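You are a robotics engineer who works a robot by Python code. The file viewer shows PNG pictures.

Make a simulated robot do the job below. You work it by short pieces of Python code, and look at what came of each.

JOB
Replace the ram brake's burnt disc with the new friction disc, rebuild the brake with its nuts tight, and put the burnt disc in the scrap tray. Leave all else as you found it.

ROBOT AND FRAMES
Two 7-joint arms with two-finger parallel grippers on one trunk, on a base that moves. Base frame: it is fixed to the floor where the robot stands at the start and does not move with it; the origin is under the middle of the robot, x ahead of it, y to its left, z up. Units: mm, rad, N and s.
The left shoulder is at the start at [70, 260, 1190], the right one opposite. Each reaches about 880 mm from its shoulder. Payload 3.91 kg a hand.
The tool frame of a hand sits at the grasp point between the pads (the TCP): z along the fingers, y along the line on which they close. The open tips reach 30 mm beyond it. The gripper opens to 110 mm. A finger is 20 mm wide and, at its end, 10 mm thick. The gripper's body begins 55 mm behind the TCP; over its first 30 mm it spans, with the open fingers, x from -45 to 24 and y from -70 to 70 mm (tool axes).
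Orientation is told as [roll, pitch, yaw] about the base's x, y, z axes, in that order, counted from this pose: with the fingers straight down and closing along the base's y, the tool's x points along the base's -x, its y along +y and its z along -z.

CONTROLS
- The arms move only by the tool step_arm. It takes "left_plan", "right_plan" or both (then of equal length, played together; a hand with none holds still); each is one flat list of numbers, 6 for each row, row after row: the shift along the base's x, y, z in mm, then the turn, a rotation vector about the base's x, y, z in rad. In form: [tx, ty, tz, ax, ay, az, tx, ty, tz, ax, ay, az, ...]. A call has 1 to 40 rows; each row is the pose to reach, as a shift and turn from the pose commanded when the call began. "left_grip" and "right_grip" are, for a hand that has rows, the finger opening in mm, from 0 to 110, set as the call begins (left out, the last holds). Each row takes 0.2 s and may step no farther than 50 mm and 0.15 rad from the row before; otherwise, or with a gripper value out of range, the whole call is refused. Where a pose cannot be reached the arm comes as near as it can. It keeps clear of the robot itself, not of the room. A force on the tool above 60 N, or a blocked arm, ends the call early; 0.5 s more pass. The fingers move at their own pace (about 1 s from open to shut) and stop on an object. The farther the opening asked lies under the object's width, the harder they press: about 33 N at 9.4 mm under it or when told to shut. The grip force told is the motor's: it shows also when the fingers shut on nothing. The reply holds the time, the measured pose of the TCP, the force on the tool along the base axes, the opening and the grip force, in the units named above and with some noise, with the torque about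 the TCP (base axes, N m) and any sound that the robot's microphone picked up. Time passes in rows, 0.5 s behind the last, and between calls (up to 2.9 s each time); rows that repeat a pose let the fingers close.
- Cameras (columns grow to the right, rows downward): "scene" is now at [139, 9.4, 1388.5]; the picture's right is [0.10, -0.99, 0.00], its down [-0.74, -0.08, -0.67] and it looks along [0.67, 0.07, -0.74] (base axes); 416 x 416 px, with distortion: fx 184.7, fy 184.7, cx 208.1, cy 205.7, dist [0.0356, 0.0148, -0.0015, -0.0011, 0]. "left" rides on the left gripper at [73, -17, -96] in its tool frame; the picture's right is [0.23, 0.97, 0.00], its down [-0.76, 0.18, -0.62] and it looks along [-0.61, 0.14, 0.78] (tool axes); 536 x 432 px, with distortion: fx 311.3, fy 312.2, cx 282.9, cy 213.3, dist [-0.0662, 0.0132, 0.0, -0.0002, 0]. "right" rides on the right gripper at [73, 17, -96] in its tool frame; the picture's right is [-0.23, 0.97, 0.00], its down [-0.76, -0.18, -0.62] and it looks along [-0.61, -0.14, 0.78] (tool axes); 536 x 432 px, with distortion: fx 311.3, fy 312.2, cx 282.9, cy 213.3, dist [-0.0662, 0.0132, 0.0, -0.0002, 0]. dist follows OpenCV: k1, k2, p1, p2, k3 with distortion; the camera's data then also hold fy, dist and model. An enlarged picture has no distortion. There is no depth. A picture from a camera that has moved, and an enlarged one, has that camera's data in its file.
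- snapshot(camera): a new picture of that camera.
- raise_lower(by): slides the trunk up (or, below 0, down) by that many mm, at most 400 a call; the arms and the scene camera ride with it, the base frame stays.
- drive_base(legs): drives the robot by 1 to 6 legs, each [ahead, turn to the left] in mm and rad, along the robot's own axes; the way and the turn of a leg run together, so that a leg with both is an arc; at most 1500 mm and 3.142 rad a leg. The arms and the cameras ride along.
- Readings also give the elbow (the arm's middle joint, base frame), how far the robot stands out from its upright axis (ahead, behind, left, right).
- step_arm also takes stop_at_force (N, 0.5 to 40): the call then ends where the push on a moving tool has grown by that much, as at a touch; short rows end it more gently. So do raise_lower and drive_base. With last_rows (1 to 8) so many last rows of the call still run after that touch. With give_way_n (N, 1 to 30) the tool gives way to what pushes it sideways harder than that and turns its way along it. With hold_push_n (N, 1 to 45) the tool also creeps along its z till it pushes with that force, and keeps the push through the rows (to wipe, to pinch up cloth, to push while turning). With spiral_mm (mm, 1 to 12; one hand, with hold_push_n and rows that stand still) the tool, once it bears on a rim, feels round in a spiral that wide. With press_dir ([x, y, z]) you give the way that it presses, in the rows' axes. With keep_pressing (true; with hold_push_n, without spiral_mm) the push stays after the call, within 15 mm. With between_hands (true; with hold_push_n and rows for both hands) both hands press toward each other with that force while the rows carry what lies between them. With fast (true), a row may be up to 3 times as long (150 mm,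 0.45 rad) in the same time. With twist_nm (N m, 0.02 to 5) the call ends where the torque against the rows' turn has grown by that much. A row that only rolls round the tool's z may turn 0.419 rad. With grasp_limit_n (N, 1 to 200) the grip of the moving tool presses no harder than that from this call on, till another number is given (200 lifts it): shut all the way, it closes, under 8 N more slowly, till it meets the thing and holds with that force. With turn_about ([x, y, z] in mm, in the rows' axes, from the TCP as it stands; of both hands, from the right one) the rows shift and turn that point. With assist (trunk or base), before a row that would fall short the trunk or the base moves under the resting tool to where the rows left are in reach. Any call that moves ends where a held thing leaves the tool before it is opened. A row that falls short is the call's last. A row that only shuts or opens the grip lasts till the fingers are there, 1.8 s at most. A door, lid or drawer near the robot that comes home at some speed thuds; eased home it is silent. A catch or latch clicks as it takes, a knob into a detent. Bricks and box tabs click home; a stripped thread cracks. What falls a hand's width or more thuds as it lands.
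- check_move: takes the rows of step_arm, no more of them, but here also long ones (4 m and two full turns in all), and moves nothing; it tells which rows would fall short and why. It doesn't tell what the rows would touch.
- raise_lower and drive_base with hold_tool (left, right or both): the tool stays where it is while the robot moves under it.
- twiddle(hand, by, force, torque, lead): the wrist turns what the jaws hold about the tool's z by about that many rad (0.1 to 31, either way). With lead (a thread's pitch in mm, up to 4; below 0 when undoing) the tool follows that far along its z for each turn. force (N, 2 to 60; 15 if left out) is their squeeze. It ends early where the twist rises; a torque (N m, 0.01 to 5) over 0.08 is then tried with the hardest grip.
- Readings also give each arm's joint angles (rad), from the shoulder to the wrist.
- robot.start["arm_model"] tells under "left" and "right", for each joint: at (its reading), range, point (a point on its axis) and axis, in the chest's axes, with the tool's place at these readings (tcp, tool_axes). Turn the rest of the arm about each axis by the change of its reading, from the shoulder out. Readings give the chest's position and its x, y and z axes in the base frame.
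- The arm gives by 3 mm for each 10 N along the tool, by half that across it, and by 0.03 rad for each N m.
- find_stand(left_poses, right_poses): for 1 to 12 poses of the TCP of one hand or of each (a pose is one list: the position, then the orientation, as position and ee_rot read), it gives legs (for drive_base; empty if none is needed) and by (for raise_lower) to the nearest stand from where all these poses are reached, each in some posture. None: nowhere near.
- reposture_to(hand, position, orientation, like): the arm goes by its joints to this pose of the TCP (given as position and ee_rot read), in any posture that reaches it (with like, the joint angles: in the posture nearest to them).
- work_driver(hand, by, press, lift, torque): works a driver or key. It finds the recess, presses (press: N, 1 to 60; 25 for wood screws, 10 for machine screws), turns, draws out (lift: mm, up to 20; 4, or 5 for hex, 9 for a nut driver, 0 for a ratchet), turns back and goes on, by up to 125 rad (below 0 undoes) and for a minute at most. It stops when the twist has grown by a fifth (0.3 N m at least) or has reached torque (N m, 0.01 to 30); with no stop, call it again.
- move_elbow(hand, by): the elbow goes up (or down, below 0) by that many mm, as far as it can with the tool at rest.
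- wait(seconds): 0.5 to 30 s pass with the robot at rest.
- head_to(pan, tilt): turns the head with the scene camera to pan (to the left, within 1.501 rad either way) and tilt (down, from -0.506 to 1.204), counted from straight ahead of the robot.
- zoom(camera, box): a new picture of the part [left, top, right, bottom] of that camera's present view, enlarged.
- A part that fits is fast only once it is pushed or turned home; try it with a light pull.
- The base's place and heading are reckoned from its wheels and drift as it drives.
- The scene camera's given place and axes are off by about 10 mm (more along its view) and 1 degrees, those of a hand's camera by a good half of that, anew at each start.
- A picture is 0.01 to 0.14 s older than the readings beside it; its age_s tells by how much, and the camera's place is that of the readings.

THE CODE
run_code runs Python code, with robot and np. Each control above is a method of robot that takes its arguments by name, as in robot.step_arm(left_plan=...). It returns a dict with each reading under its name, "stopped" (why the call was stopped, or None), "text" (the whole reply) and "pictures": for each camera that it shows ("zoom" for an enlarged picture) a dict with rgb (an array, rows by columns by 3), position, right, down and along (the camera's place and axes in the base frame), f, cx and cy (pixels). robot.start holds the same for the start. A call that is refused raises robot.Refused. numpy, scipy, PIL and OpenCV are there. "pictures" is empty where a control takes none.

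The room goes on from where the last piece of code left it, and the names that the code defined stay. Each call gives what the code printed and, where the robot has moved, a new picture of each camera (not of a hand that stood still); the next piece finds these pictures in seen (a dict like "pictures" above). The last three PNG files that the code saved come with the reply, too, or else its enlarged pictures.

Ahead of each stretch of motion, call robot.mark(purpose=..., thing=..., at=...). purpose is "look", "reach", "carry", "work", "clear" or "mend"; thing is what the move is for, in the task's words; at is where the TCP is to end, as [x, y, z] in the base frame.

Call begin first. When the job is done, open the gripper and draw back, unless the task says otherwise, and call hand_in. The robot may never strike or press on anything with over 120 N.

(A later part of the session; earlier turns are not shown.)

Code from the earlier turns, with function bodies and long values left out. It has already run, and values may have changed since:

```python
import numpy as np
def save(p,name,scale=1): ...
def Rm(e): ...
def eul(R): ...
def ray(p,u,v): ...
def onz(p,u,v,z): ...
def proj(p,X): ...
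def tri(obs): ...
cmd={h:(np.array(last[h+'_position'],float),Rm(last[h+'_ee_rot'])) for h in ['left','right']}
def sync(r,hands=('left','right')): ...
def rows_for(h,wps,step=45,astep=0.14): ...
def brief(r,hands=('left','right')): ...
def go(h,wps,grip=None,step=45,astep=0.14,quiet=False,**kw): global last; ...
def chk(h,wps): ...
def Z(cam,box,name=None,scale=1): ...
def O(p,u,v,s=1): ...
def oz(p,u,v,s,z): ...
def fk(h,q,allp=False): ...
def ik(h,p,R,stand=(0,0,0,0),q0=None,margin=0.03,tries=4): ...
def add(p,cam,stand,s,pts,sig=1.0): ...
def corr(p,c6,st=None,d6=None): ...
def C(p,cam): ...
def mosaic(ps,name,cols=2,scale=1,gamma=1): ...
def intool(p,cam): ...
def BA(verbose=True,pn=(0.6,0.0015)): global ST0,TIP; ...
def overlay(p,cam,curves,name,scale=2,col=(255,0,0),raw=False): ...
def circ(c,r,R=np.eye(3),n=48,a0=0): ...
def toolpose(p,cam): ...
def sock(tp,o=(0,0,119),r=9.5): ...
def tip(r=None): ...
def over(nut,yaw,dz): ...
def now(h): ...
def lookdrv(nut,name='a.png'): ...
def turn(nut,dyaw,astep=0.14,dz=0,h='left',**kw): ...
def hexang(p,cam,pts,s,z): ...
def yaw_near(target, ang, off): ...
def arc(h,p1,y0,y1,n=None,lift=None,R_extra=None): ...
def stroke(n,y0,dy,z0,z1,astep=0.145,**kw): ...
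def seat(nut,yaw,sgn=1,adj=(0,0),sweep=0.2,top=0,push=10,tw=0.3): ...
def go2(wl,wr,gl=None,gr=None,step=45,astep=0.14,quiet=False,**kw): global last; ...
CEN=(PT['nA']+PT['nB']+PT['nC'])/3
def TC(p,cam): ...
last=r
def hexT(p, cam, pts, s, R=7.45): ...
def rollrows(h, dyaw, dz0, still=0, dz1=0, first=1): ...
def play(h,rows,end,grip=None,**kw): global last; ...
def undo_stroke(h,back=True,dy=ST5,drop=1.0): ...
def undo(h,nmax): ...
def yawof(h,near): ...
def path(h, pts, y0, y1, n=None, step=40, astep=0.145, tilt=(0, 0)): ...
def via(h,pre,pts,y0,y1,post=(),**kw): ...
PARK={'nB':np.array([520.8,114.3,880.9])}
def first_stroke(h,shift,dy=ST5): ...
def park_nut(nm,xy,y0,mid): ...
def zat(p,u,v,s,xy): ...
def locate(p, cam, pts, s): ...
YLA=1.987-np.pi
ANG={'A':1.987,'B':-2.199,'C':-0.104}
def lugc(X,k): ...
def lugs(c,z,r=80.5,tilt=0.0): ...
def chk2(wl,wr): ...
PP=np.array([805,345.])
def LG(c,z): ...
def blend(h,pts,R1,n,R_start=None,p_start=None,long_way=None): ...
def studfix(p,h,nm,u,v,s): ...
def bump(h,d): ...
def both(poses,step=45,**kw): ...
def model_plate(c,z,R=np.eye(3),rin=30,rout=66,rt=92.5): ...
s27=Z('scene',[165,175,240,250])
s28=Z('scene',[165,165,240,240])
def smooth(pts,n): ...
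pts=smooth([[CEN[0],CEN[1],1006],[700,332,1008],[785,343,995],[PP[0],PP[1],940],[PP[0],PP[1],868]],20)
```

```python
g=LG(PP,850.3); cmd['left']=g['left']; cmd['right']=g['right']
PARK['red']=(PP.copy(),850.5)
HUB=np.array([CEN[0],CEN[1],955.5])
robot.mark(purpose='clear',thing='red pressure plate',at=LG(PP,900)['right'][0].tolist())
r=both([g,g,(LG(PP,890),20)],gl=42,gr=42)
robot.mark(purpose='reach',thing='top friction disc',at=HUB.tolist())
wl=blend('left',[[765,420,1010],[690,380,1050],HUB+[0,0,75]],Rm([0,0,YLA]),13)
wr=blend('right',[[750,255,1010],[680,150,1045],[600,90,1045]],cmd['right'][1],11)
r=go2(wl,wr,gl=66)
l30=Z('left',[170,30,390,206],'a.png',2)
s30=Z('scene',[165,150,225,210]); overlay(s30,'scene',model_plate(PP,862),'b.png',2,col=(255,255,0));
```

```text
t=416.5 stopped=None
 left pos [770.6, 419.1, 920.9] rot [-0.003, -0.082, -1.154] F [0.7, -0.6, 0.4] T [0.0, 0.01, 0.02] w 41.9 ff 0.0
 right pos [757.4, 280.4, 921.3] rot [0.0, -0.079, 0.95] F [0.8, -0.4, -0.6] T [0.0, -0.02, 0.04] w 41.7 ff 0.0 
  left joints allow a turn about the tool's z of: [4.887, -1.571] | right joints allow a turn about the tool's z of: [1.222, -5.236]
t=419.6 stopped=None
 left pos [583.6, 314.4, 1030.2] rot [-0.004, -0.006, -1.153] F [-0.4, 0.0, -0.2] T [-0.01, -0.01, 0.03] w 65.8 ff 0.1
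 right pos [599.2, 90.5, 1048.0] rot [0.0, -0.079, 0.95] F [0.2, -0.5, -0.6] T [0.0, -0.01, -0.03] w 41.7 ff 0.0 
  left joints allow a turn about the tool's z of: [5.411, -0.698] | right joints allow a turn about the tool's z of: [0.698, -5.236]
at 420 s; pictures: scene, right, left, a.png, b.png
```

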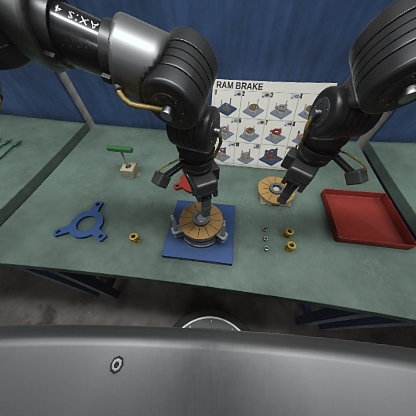

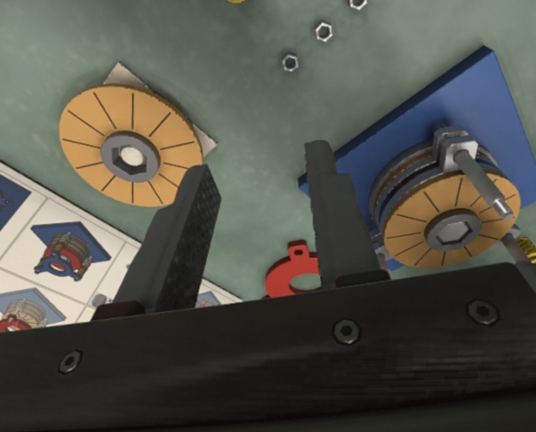

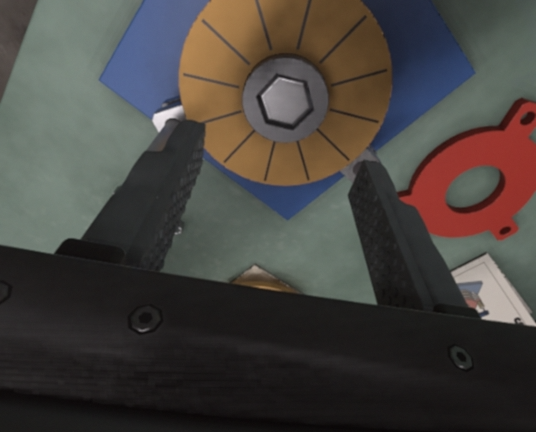

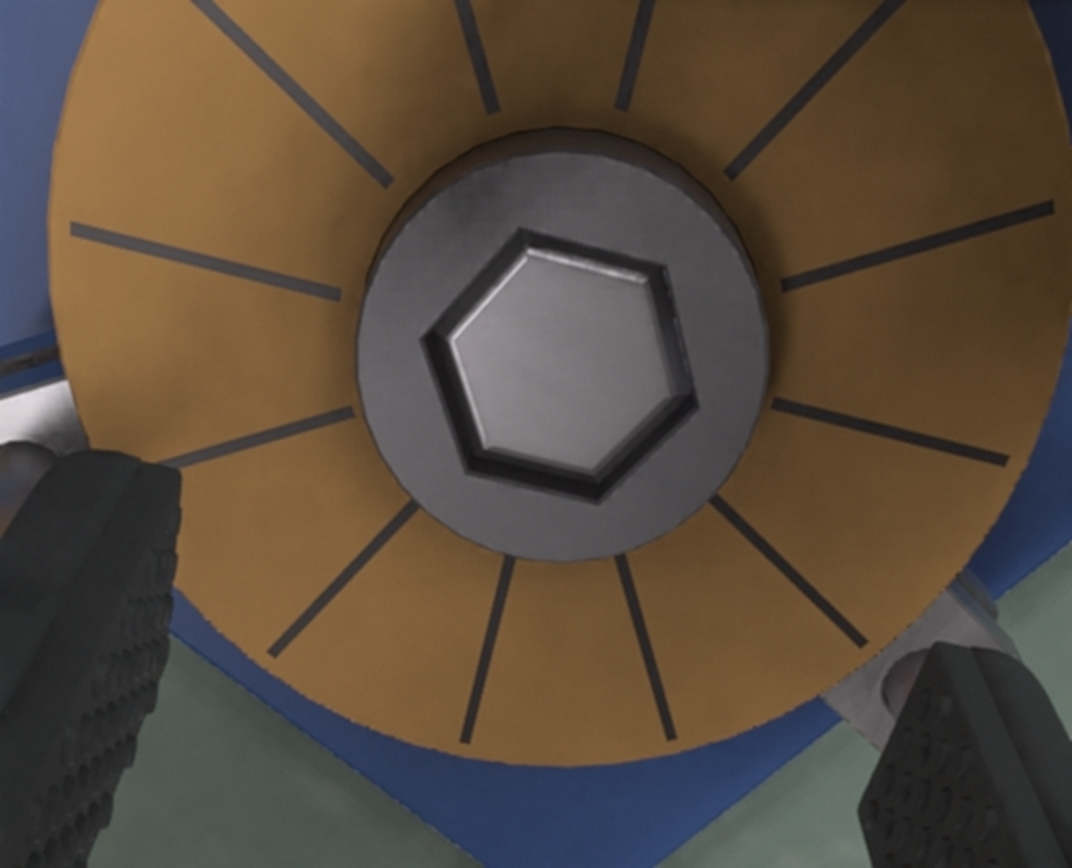

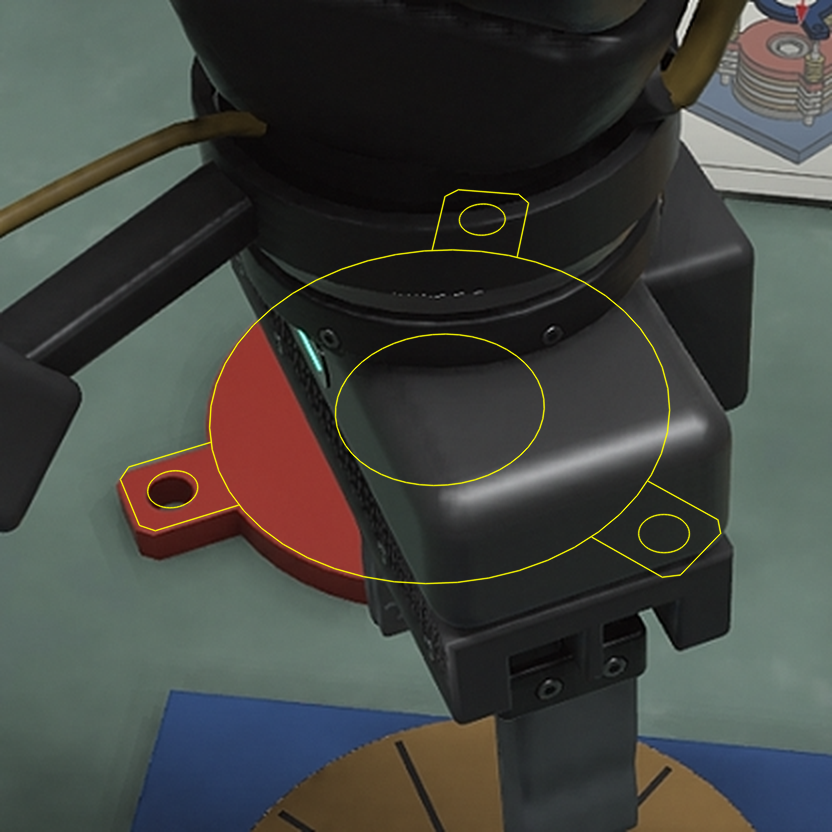

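```python
r30=Z('right',[50,55,230,215],'b.png',2); 
hx=[(521,227),(666,265),(699,408),(598,504),(464,472),(418,340)]
a_,R_,c_=hexang(l30,'left',hx,2,932); print(a_,R_,c_, toolpose(l30,'left')[0], toolpose(l30,'left')[0]+np.r_[CEN[:2]-c_[:2],0]-cmd['left'][0])
print(np.linalg.norm((oz(C(l30,'left'),357,355,2,932)-oz(C(l30,'left'),768,355,2,932))))
r=go('left',[(HUB+[0,0,8],None,25)])
r=go('left',[(HUB+[0,0,-6],None,2.5)],stop_at_force=3)
l31=Z('left',[170,70,390,246],'a.png',2); print(toolpose(l31,'left')[0])
```

```text
0.4148722489615191 18.101600662624186 [582.78 314.69 932.  ] [ 583.01  313.32 1029.32] [ 0.23 -1.38 -1.18]
51.228433144402224
t=420.7 stopped=None
 left pos [582.6, 314.8, 963.6] rot [-0.007, -0.008, -1.152] F [0.0, -0.3, 0.2] T [0.0, 0.02, 0.05] w 65.8 ff 0.1 
  left joints allow a turn about the tool's z of: [5.411, -0.698]
t=422.4 stopped=stopped in row 6 (left hand): the force on the tool changed by as much as was asked; the commanded pose now lies on the row's line, as far along as the tool got
 left pos [581.5, 314.1, 954.8] rot [-0.006, -0.006, -1.153] F [-0.1, -0.4, 1.1] T [0.0, -0.03, 0.0] w 65.8 ff 0.0 
  left joints allow a turn about the tool's z of: [5.411, -0.698] | stopped in row 6 (left hand): the force on the tool changed by as much as was asked; the commanded pose now lies on the row's line, as far along as the tool got
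[583.44 313.83 954.5 ]
at 422 s; pictures: scene, left, b.png, a.png
```

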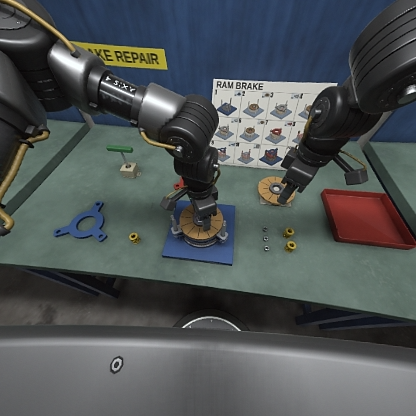

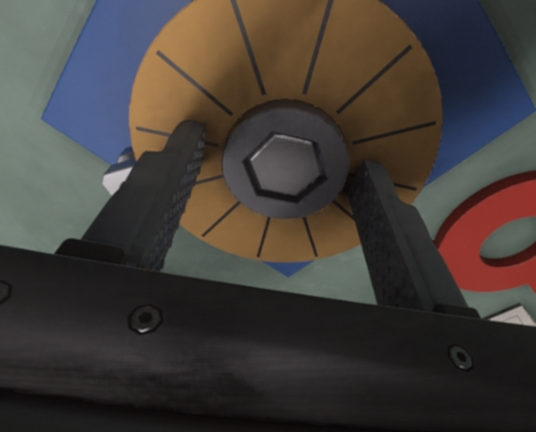

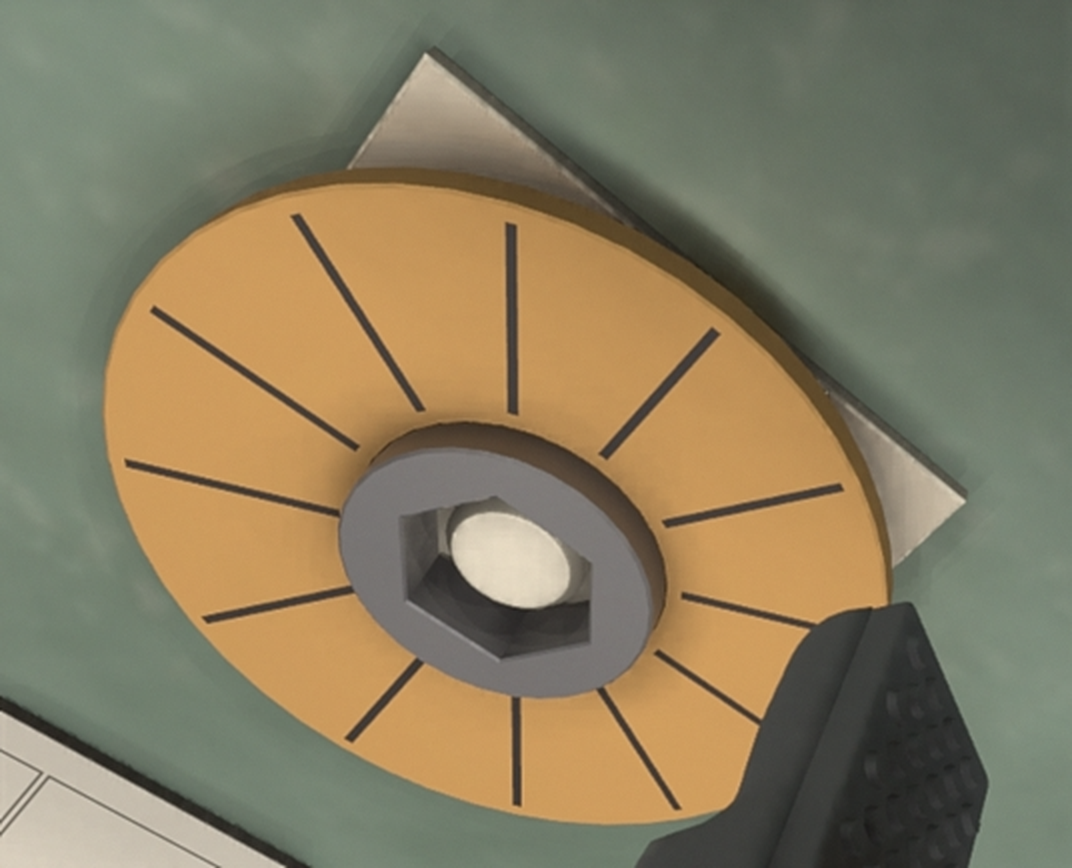

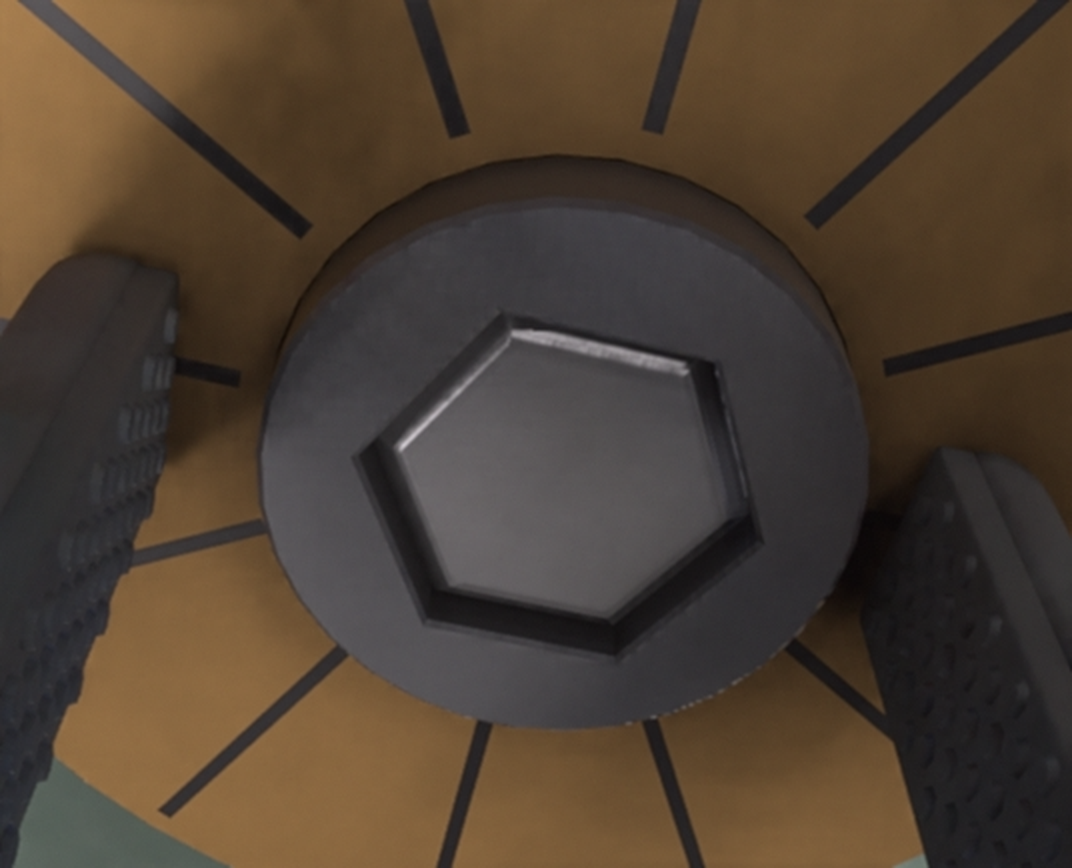

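```python
def hexTz(p,cam,pts,s,z):
    q=TC(p,cam); P=np.array([oz(q,u,v,s,z) for u,v in pts]); c=P.mean(0); a=np.arctan2(P[:,1]-c[1],P[:,0]-c[0])
    return c,np.angle(np.exp(6j*a).mean())/6,np.linalg.norm(P-c,axis=1).mean()
print(hexTz(l31,'left',[(503,309),(720,362),(765,541),(618,660),(425,625),(351,456)],2,21.5))
cmd['left']=(np.array([582.6,314.1,954.5]),Rm([-0.004,-0.004,YLA]))
HUB=np.array([CEN[0],CEN[1],955.2])
r=go('left',[(HUB,[0,0,YLA]),(HUB,None)],grip=0,grasp_limit_n=200)
robot.mark(purpose='carry',thing='top friction disc off the shaft',at=(HUB+[0,0,85]).tolist())
r=go('left',[(HUB+[0,0,20],None,5),(HUB+[0,0,88],None,10),(HUB+[0,0,88],None)],stop_at_force=16)
l32=Z('left',[170,70,390,246],'a.png',2)
```

```text
(array([ 1.13,  1.19, 21.5 ]), np.float64(-0.5220956880620974), np.float64(17.98278954886025))
t=423.5 stopped=None
 left pos [582.7, 316.0, 955.6] rot [-0.002, 0.003, -1.152] F [-0.1, -0.6, 0.8] T [0.05, -0.11, 0.0] w 51.9 ff 32.3 
  left joints allow a turn about the tool's z of: [5.411, -0.698]
t=427.7 stopped=None
 left pos [583.4, 315.8, 1043.5] rot [-0.002, 0.003, -1.152] F [0.5, 0.1, -4.7] T [0.03, 0.04, 0.0] w 51.9 ff 32.2 
  left joints allow a turn about the tool's z of: [5.411, -0.698]
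at 428 s; pictures: scene, left, a.png
```

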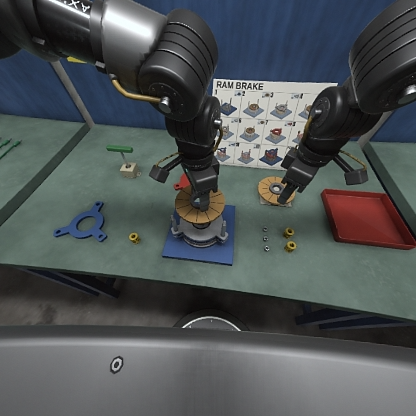

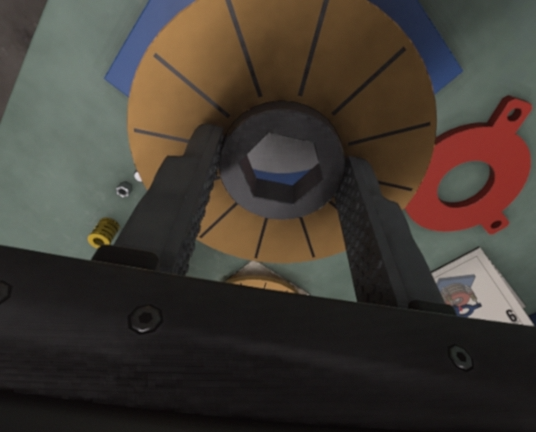

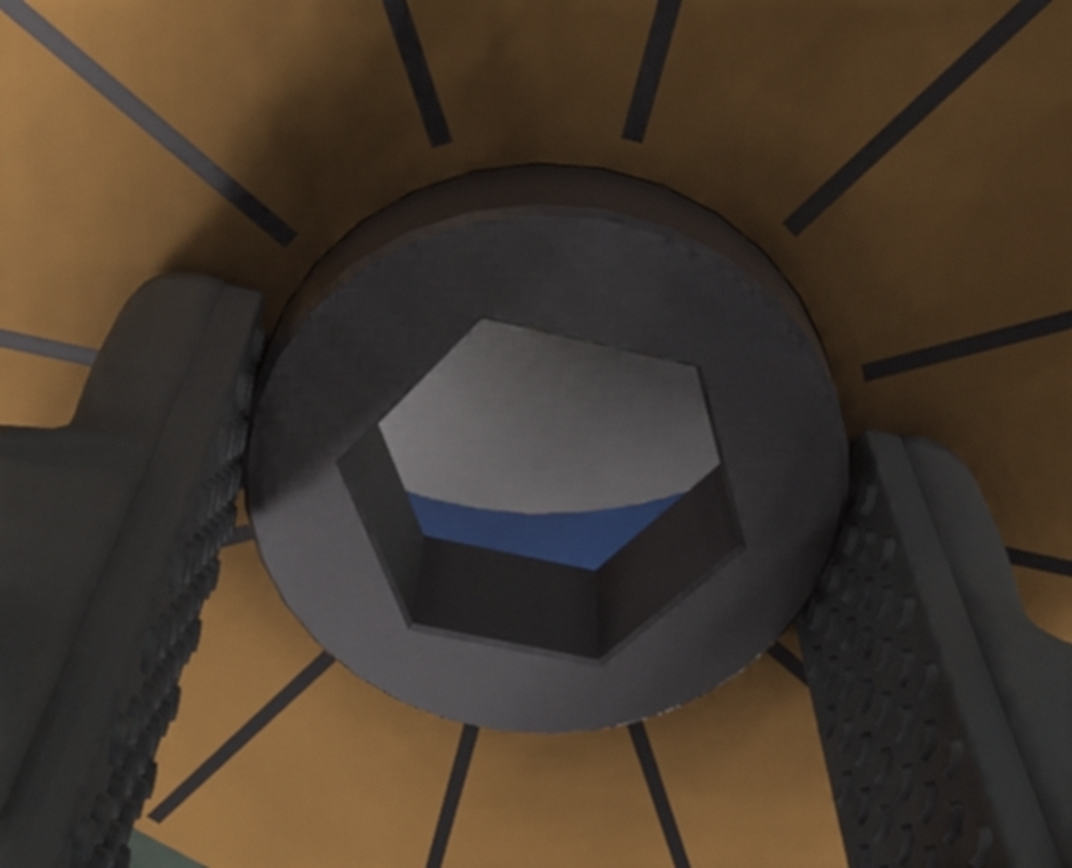

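```python
robot.mark(purpose='carry',thing='top friction disc onto the parked red plate',at=[PP[0],PP[1],901])
pts=smooth([cmd['left'][0],[700,332,1044],[788,343,1020],[PP[0],PP[1],970],[PP[0],PP[1],912]],14)
r=go('left',[(p,None,49) for p in pts])
r=go('left',[([PP[0],PP[1],897],None,3)],stop_at_force=5)
print(now('left')[0])
s33=Z('scene',[160,182,240,262],'b.png',2.5)
```

```text
t=431.5 stopped=None
 left pos [804.3, 345.8, 913.1] rot [0.0, 0.002, -1.152] F [-0.2, -0.1, -5.0] T [-0.04, -0.01, -0.02] w 51.9 ff 32.7 
  left joints allow a turn about the tool's z of: [4.712, -1.745]
t=433.2 stopped=stopped in row 5 (left hand): the force on the tool changed by as much as was asked; the commanded pose now lies on the row's line, as far along as the tool got
 left pos [803.8, 344.6, 901.8] rot [0.0, 0.003, -1.152] F [-0.2, -0.3, -4.6] T [0.01, -0.03, 0.01] w 51.9 ff 33.8 
  left joints allow a turn about the tool's z of: [4.712, -1.745] | stopped in row 5 (left hand): the force on the tool changed by as much as was asked; the commanded pose now lies on the row's line, as far along as the tool got
[804.54 344.55 901.69]
at 433 s; pictures: scene, left, b.png
```

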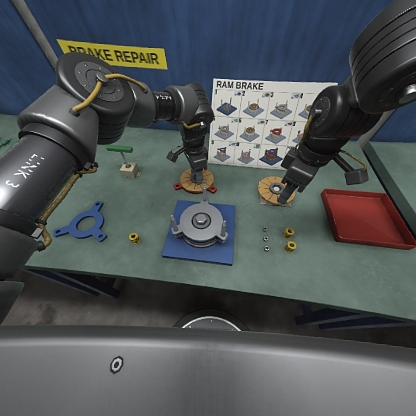

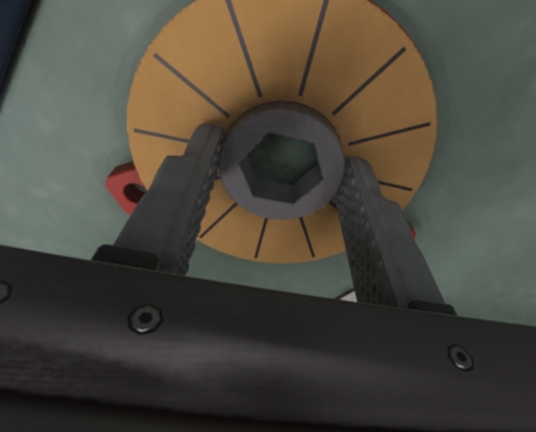

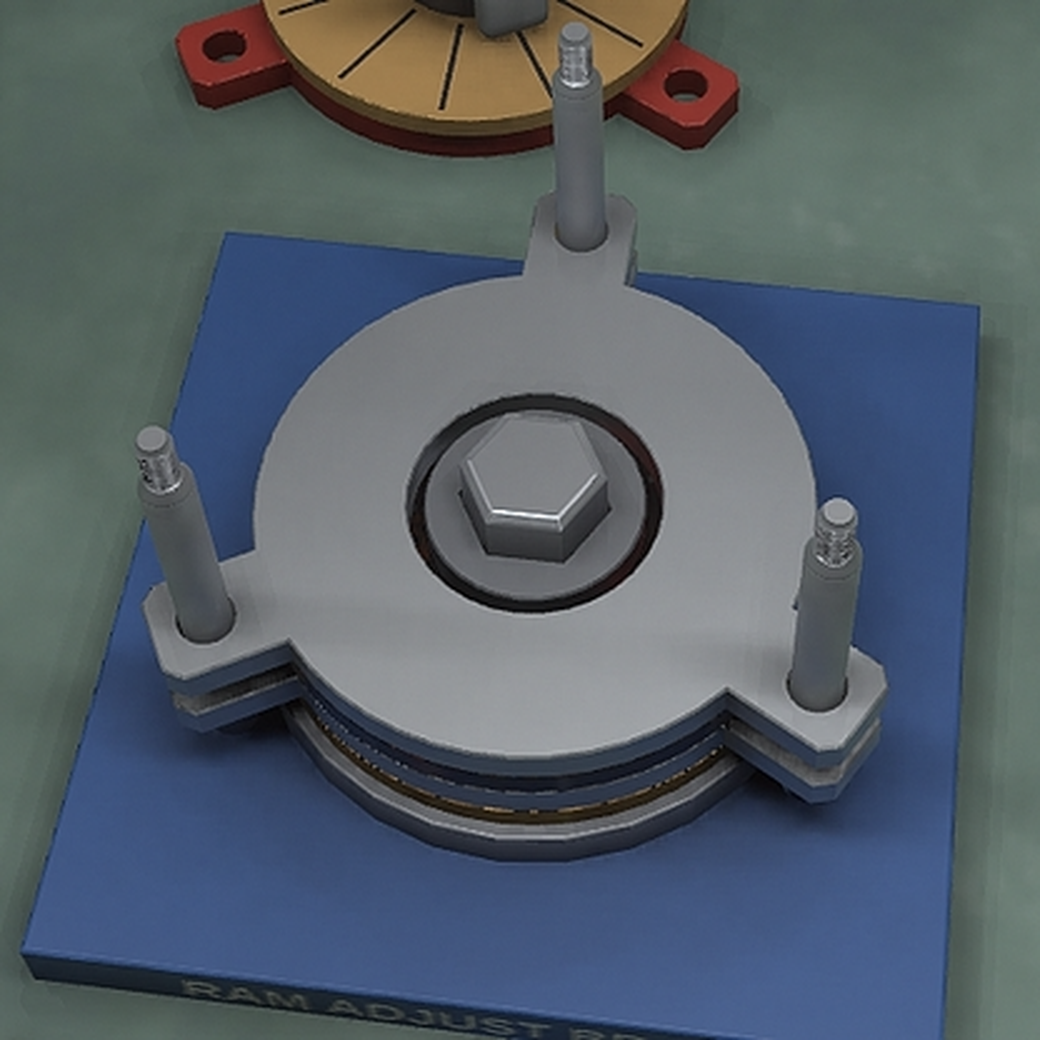

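```python
PARK['disc']=np.array([PP[0],PP[1],901.3])
cmd['left']=(np.array([804.7,344.8,901.8]),Rm([0,0.002,YLA]))
robot.mark(purpose='clear',thing='top friction disc',at=[PP[0],PP[1],940])
p=np.array([804.7,344.8,901.1])
r=go('left',[(p,None),(p,None),(p,None),(p+[0,0,40],None,20)],grip=64)
g=LG(CEN,995)
robot.mark(purpose='reach',thing='upper steel plate, by its two front lugs',at=LG(CEN,906.8)['right'][0].tolist())
wl=blend('left',[[780,365,1020],[670,400,1050],g['left'][0]+[0,0,12],g['left'][0]],g['left'][1],13)
pr=cmd['right'][0]
wr=[(pr,None)]*4+blend('right',[[545,210,1045],g['right'][0]],g['right'][1],9)
r=go2(wl,wr,gl=40,gr=40)
l34=Z('left',[170,70,370,230],'a.png',1.5); r34=Z('right',[170,70,370,230],'b.png',1.5)
```

```text
t=435.1 stopped=None
 left pos [805.5, 345.9, 939.6] rot [0.0, 0.002, -1.152] F [-0.1, -0.1, -1.1] T [0.0, 0.0, 0.0] w 63.5 ff 0.0 
  left joints allow a turn about the tool's z of: [4.712, -1.745]
t=438.8 stopped=None
 left pos [551.1, 391.0, 1022.8] rot [0.002, -0.083, -1.15] F [0.2, 0.1, 0.3] T [-0.04, -0.01, -0.02] w 39.6 ff 0.1
 right pos [533.9, 251.7, 1027.4] rot [0.002, -0.079, 0.95] F [0.3, -0.4, -0.9] T [0.01, -0.03, -0.01] w 39.9 ff 0.1 
  left joints allow a turn about the tool's z of: [5.411, -0.524] | right joints allow a turn about the tool's z of: [0.175, -5.76]
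at 439 s; pictures: scene, right, left, a.png, b.png
```

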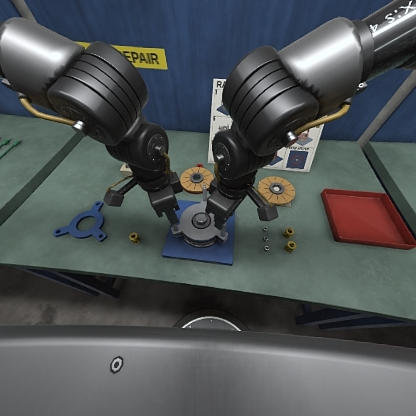

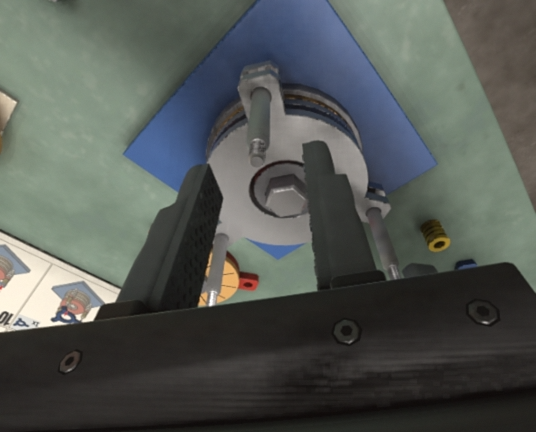

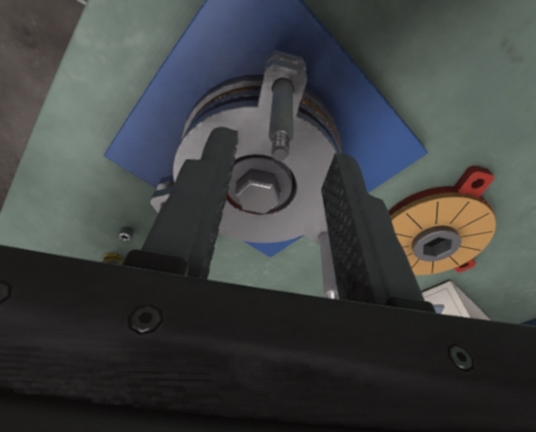

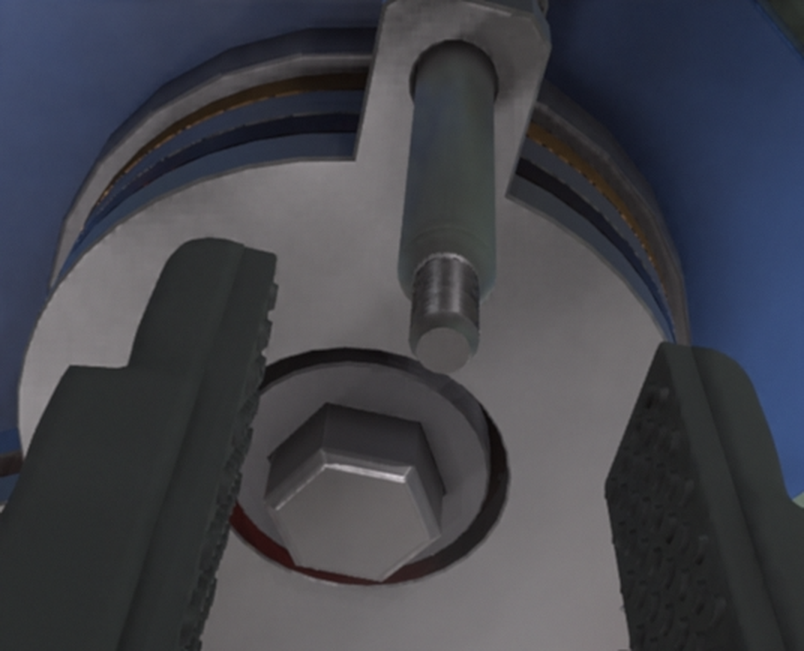

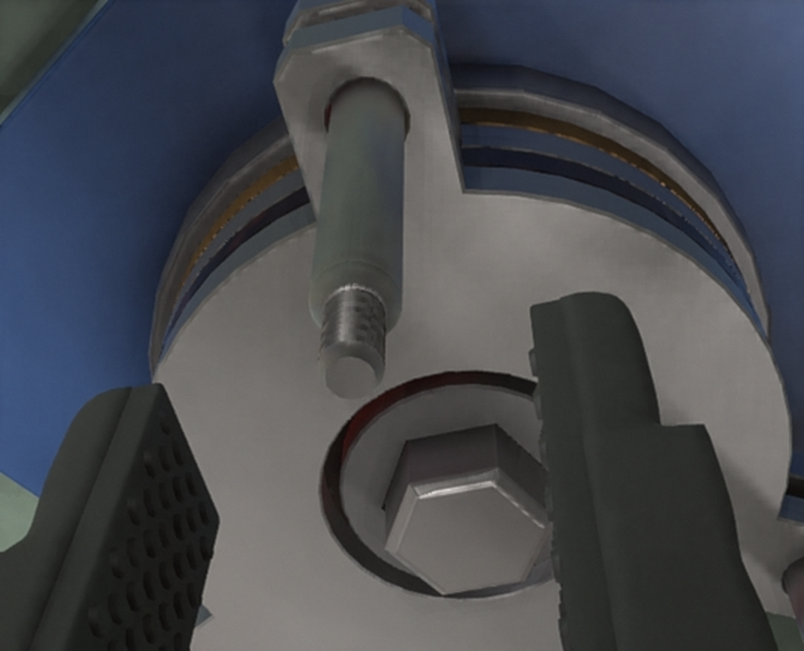

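```python
dl=studfix(l34,'left','nA',443,350,1.5); dr=studfix(r34,'right','nB',351,378,1.5)
def avgdiff(h,p):
    return (np.array(last[h+'_position'])+toolpose(p,h)[0])/2-cmd[h][0]
el=avgdiff('left',l34); er=avgdiff('right',r34); print(el,er)
bump('left',0.7*(dl+el)/2); bump('right',0.7*(dr+er)/2)
r=both([(LG(CEN,975),12),(LG(CEN,918),15)])
r=both([(LG(CEN,906.8),4),LG(CEN,906.8)],stop_at_force=4)
l35=Z('left',[170,70,370,230],'a.png',1.5); r35=Z('right',[170,70,370,230],'b.png',1.5)
print(toolpose(l35,'left')[0]-cmd['left'][0],toolpose(r35,'right')[0]-cmd['right'][0])
```

```text
left actual [ 550.17  391.39 1023.36] cmd [ 549.8  389.7 1024.9] diff [ 0.36  1.68 -1.54]
right actual [ 533.77  250.63 1024.79] cmd [ 534.88  249.4  1024.9 ] diff [-1.1   1.24 -0.12]
[ 0.95  0.68 -1.82] [-0.46  2.05  1.19]
t=440.7 stopped=None
 left pos [548.9, 390.8, 947.3] rot [0.002, -0.083, -1.15] F [-0.4, 0.1, 0.4] T [0.0, -0.02, 0.02] w 39.6 ff 0.1
 right pos [535.8, 249.9, 949.1] rot [0.002, -0.079, 0.95] F [-0.2, 0.7, 0.9] T [0.0, -0.01, -0.01] w 39.9 ff 0.0 
  left joints allow a turn about the tool's z of: [5.411, -0.524] | right joints allow a turn about the tool's z of: [0.175, -5.76]
t=441.9 stopped=None
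 left pos [550.4, 389.4, 936.2] rot [0.002, -0.083, -1.15] F [0.3, 0.5, 0.2] T [0.0, 0.01, 0.02] w 39.6 ff 0.1
 right pos [535.2, 250.4, 938.8] rot [0.002, -0.079, 0.95] F [0.1, -0.5, -0.1] T [-0.02, 0.02, 0.0] w 39.9 ff 0.1 
  left joints allow a turn about the tool's z of: [5.236, -0.524] | right joints allow a turn about the tool's z of: [0.349, -5.76]
[ 0.02 -0.26 -1.27] [ 1.3   0.97 -0.44]
at 442 s; pictures: scene, right, left, a.png, b.png
```

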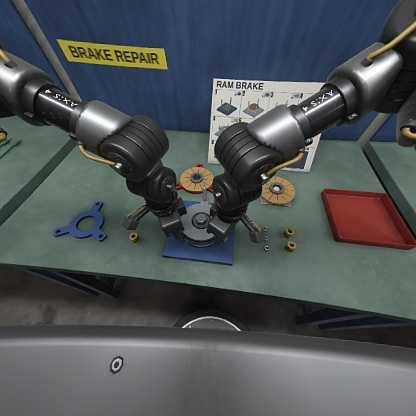

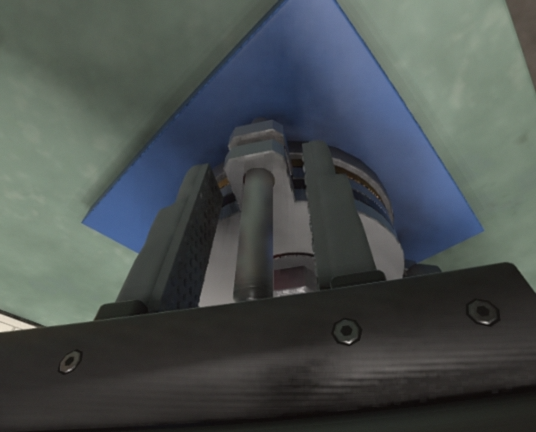

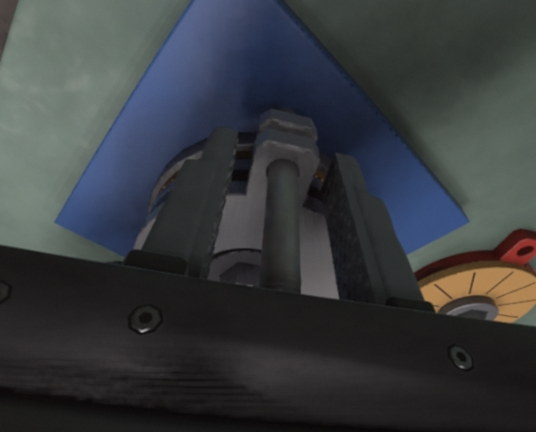

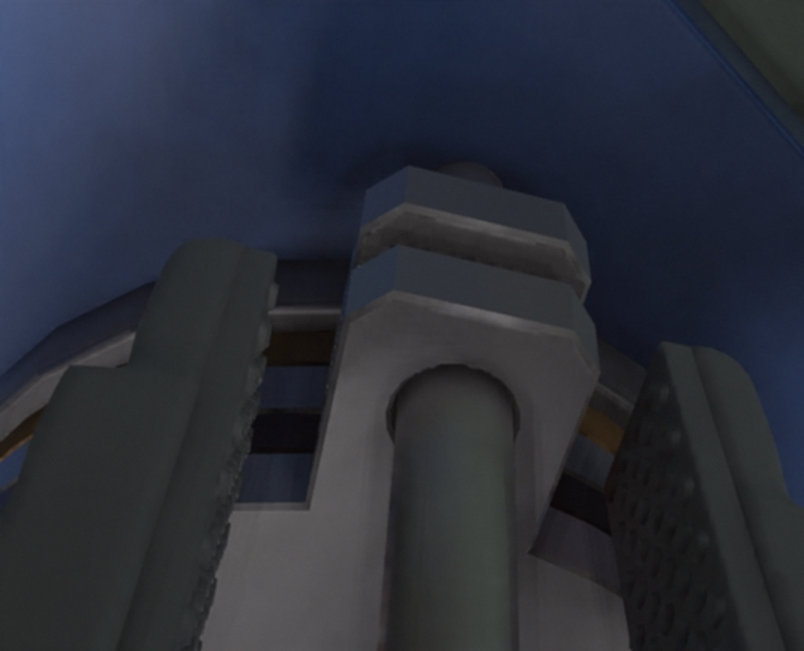

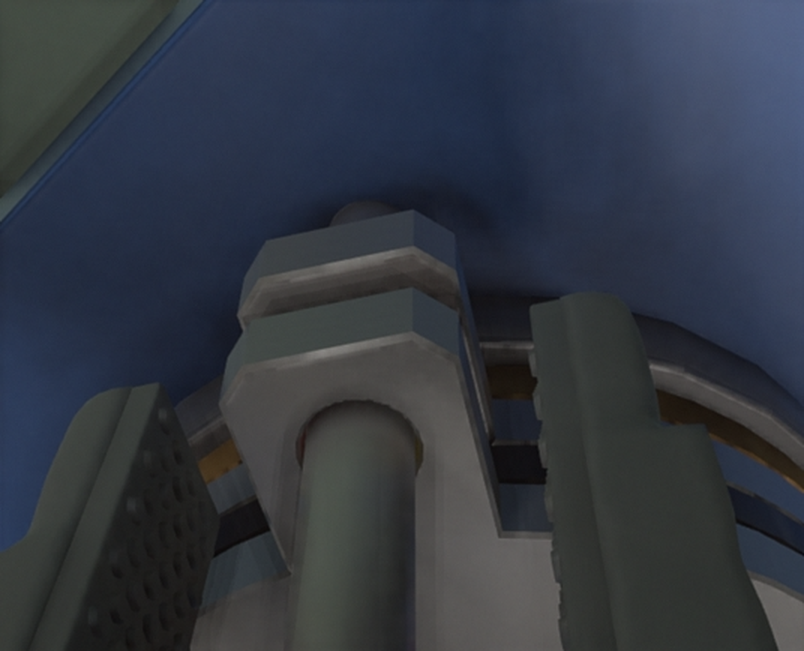

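```python
r=both([LG(CEN,906.8)],gl=0,gr=0,grasp_limit_n=200)
robot.mark(purpose='carry',thing='upper steel plate off the studs',at=LG(CEN,1006)['right'][0].tolist())
r=both([(LG(CEN,920),3.5),(LG(CEN,985),6),(LG(CEN,1006),7)],stop_at_force=14)
s36=Z('scene',[165,165,240,240]); overlay(s36,'scene',model_plate(CEN,1014),'a.png',2.5,col=(255,255,0));
```

```text
t=443.2 stopped=None
 left pos [550.6, 389.4, 935.9] rot [0.002, -0.083, -1.15] F [-1.2, 2.0, -0.3] T [-0.01, -0.04, 0.02] w 25.6 ff 33.2
 right pos [535.5, 250.4, 938.9] rot [0.001, -0.079, 0.948] F [0.2, -0.5, 1.2] T [0.01, 0.01, -0.07] w 25.8 ff 33.1 
  left joints allow a turn about the tool's z of: [5.411, -0.524] | right joints allow a turn about the tool's z of: [0.349, -5.76]
 mean [-0.37, -0.13, -0.05] [0.33, 0.06, 0.32]
t=447.9 stopped=None
 left pos [549.6, 389.4, 1035.2] rot [-0.002, -0.078, -1.15] F [-1.3, -2.2, -6.5] T [-0.09, 0.1, -0.02] w 25.6 ff 33.1
 right pos [535.7, 250.5, 1035.4] rot [0.012, -0.077, 0.947] F [1.3, 3.6, -3.1] T [0.24, 0.22, -0.07] w 25.8 ff 32.9 
  left joints allow a turn about the tool's z of: [5.411, -0.524] | right joints allow a turn about the tool's z of: [0.175, -5.76]
at 448 s; pictures: scene, right, left, a.png
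```

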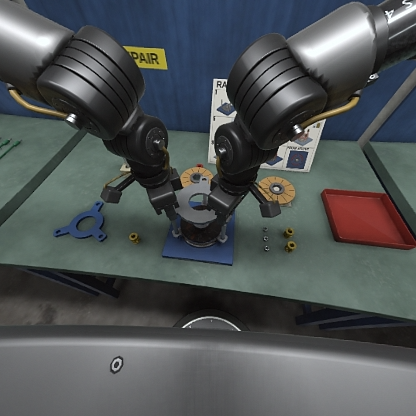

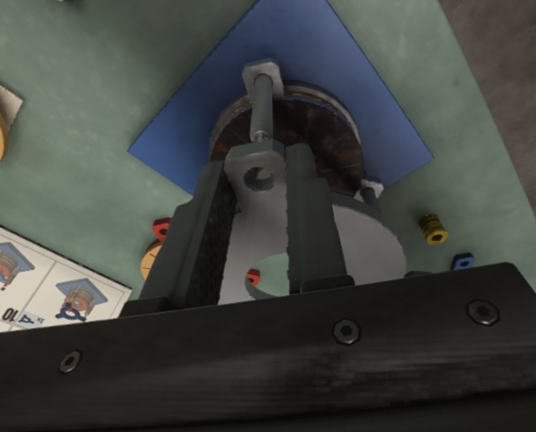

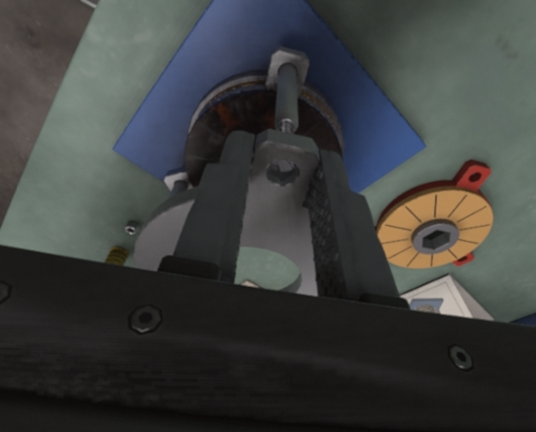

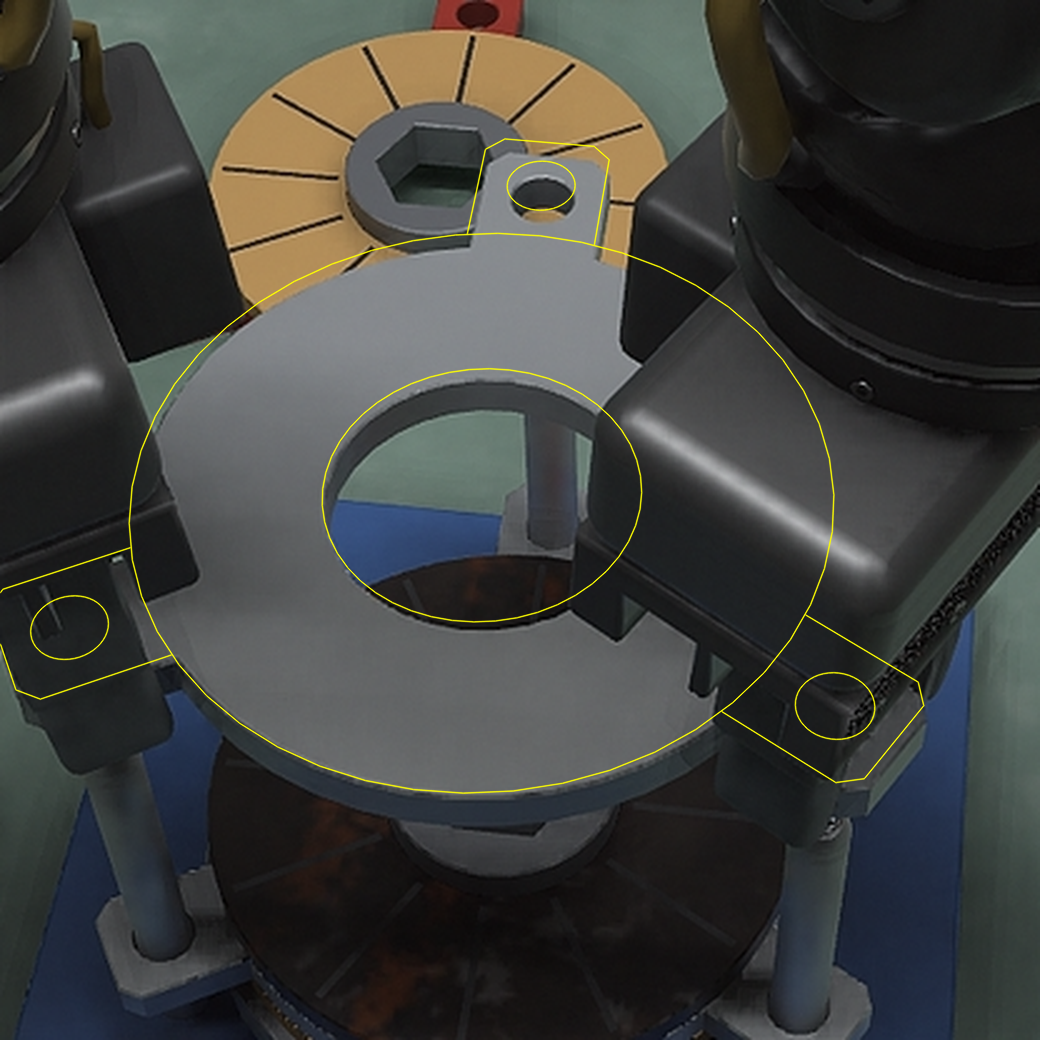

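```python
robot.mark(purpose='carry',thing='upper steel plate onto the parked stack',at=LG(PP,871)['right'][0].tolist())
pts=smooth([[CEN[0],CEN[1],1006],[700,332,1008],[785,343,995],[PP[0],PP[1],945],[PP[0],PP[1],890]],20)
r=both([(LG(p,p[2]),49) for p in pts])
r=both([(LG(PP,866),3)],stop_at_force=5)
s37=Z('scene',[170,150,225,205]); overlay(s37,'scene',model_plate(PP,880),'a.png',2.5,col=(255,255,0));
```

```text
t=452.7 stopped=None
 left pos [770.9, 418.4, 919.5] rot [-0.007, -0.085, -1.15] F [0.1, -2.1, -4.3] T [-0.11, 0.11, -0.05] w 25.6 ff 32.9
 right pos [757.6, 278.9, 920.5] rot [0.012, -0.072, 0.948] F [0.8, 0.5, -5.1] T [0.01, 0.3, -0.03] w 25.8 ff 32.9 
  left joints allow a turn about the tool's z of: [4.887, -1.571] | right joints allow a turn about the tool's z of: [1.222, -5.236]
synced left 4.228755214315209
synced right 7.520169844600519
t=455.0 stopped=stopped in row 8 (right hand): the force on the tool changed by as much as was asked; the commanded pose now lies on the row's line, as far along as the tool got
 left pos [772.1, 420.5, 900.0] rot [0.0, -0.086, -1.146] F [0.9, -0.1, -5.9] T [-0.04, 0.26, 0.07] w 25.6 ff 33.2
 right pos [758.5, 279.4, 903.3] rot [-0.001, -0.076, 0.953] F [-0.8, 0.7, -3.3] T [0.24, 0.06, -0.01] w 25.8 ff 33.2 
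  left joints allow a turn about the tool's z of: [4.887, -1.571] | right joints allow a turn about the tool's z of: [1.222, -5.236] | stopped in row 8 (right hand): the force on the tool changed by as much as was asked; the commanded pose now lies on the row's line, as far along as the tool got
at 455 s; pictures: scene, right, left, a.png
```

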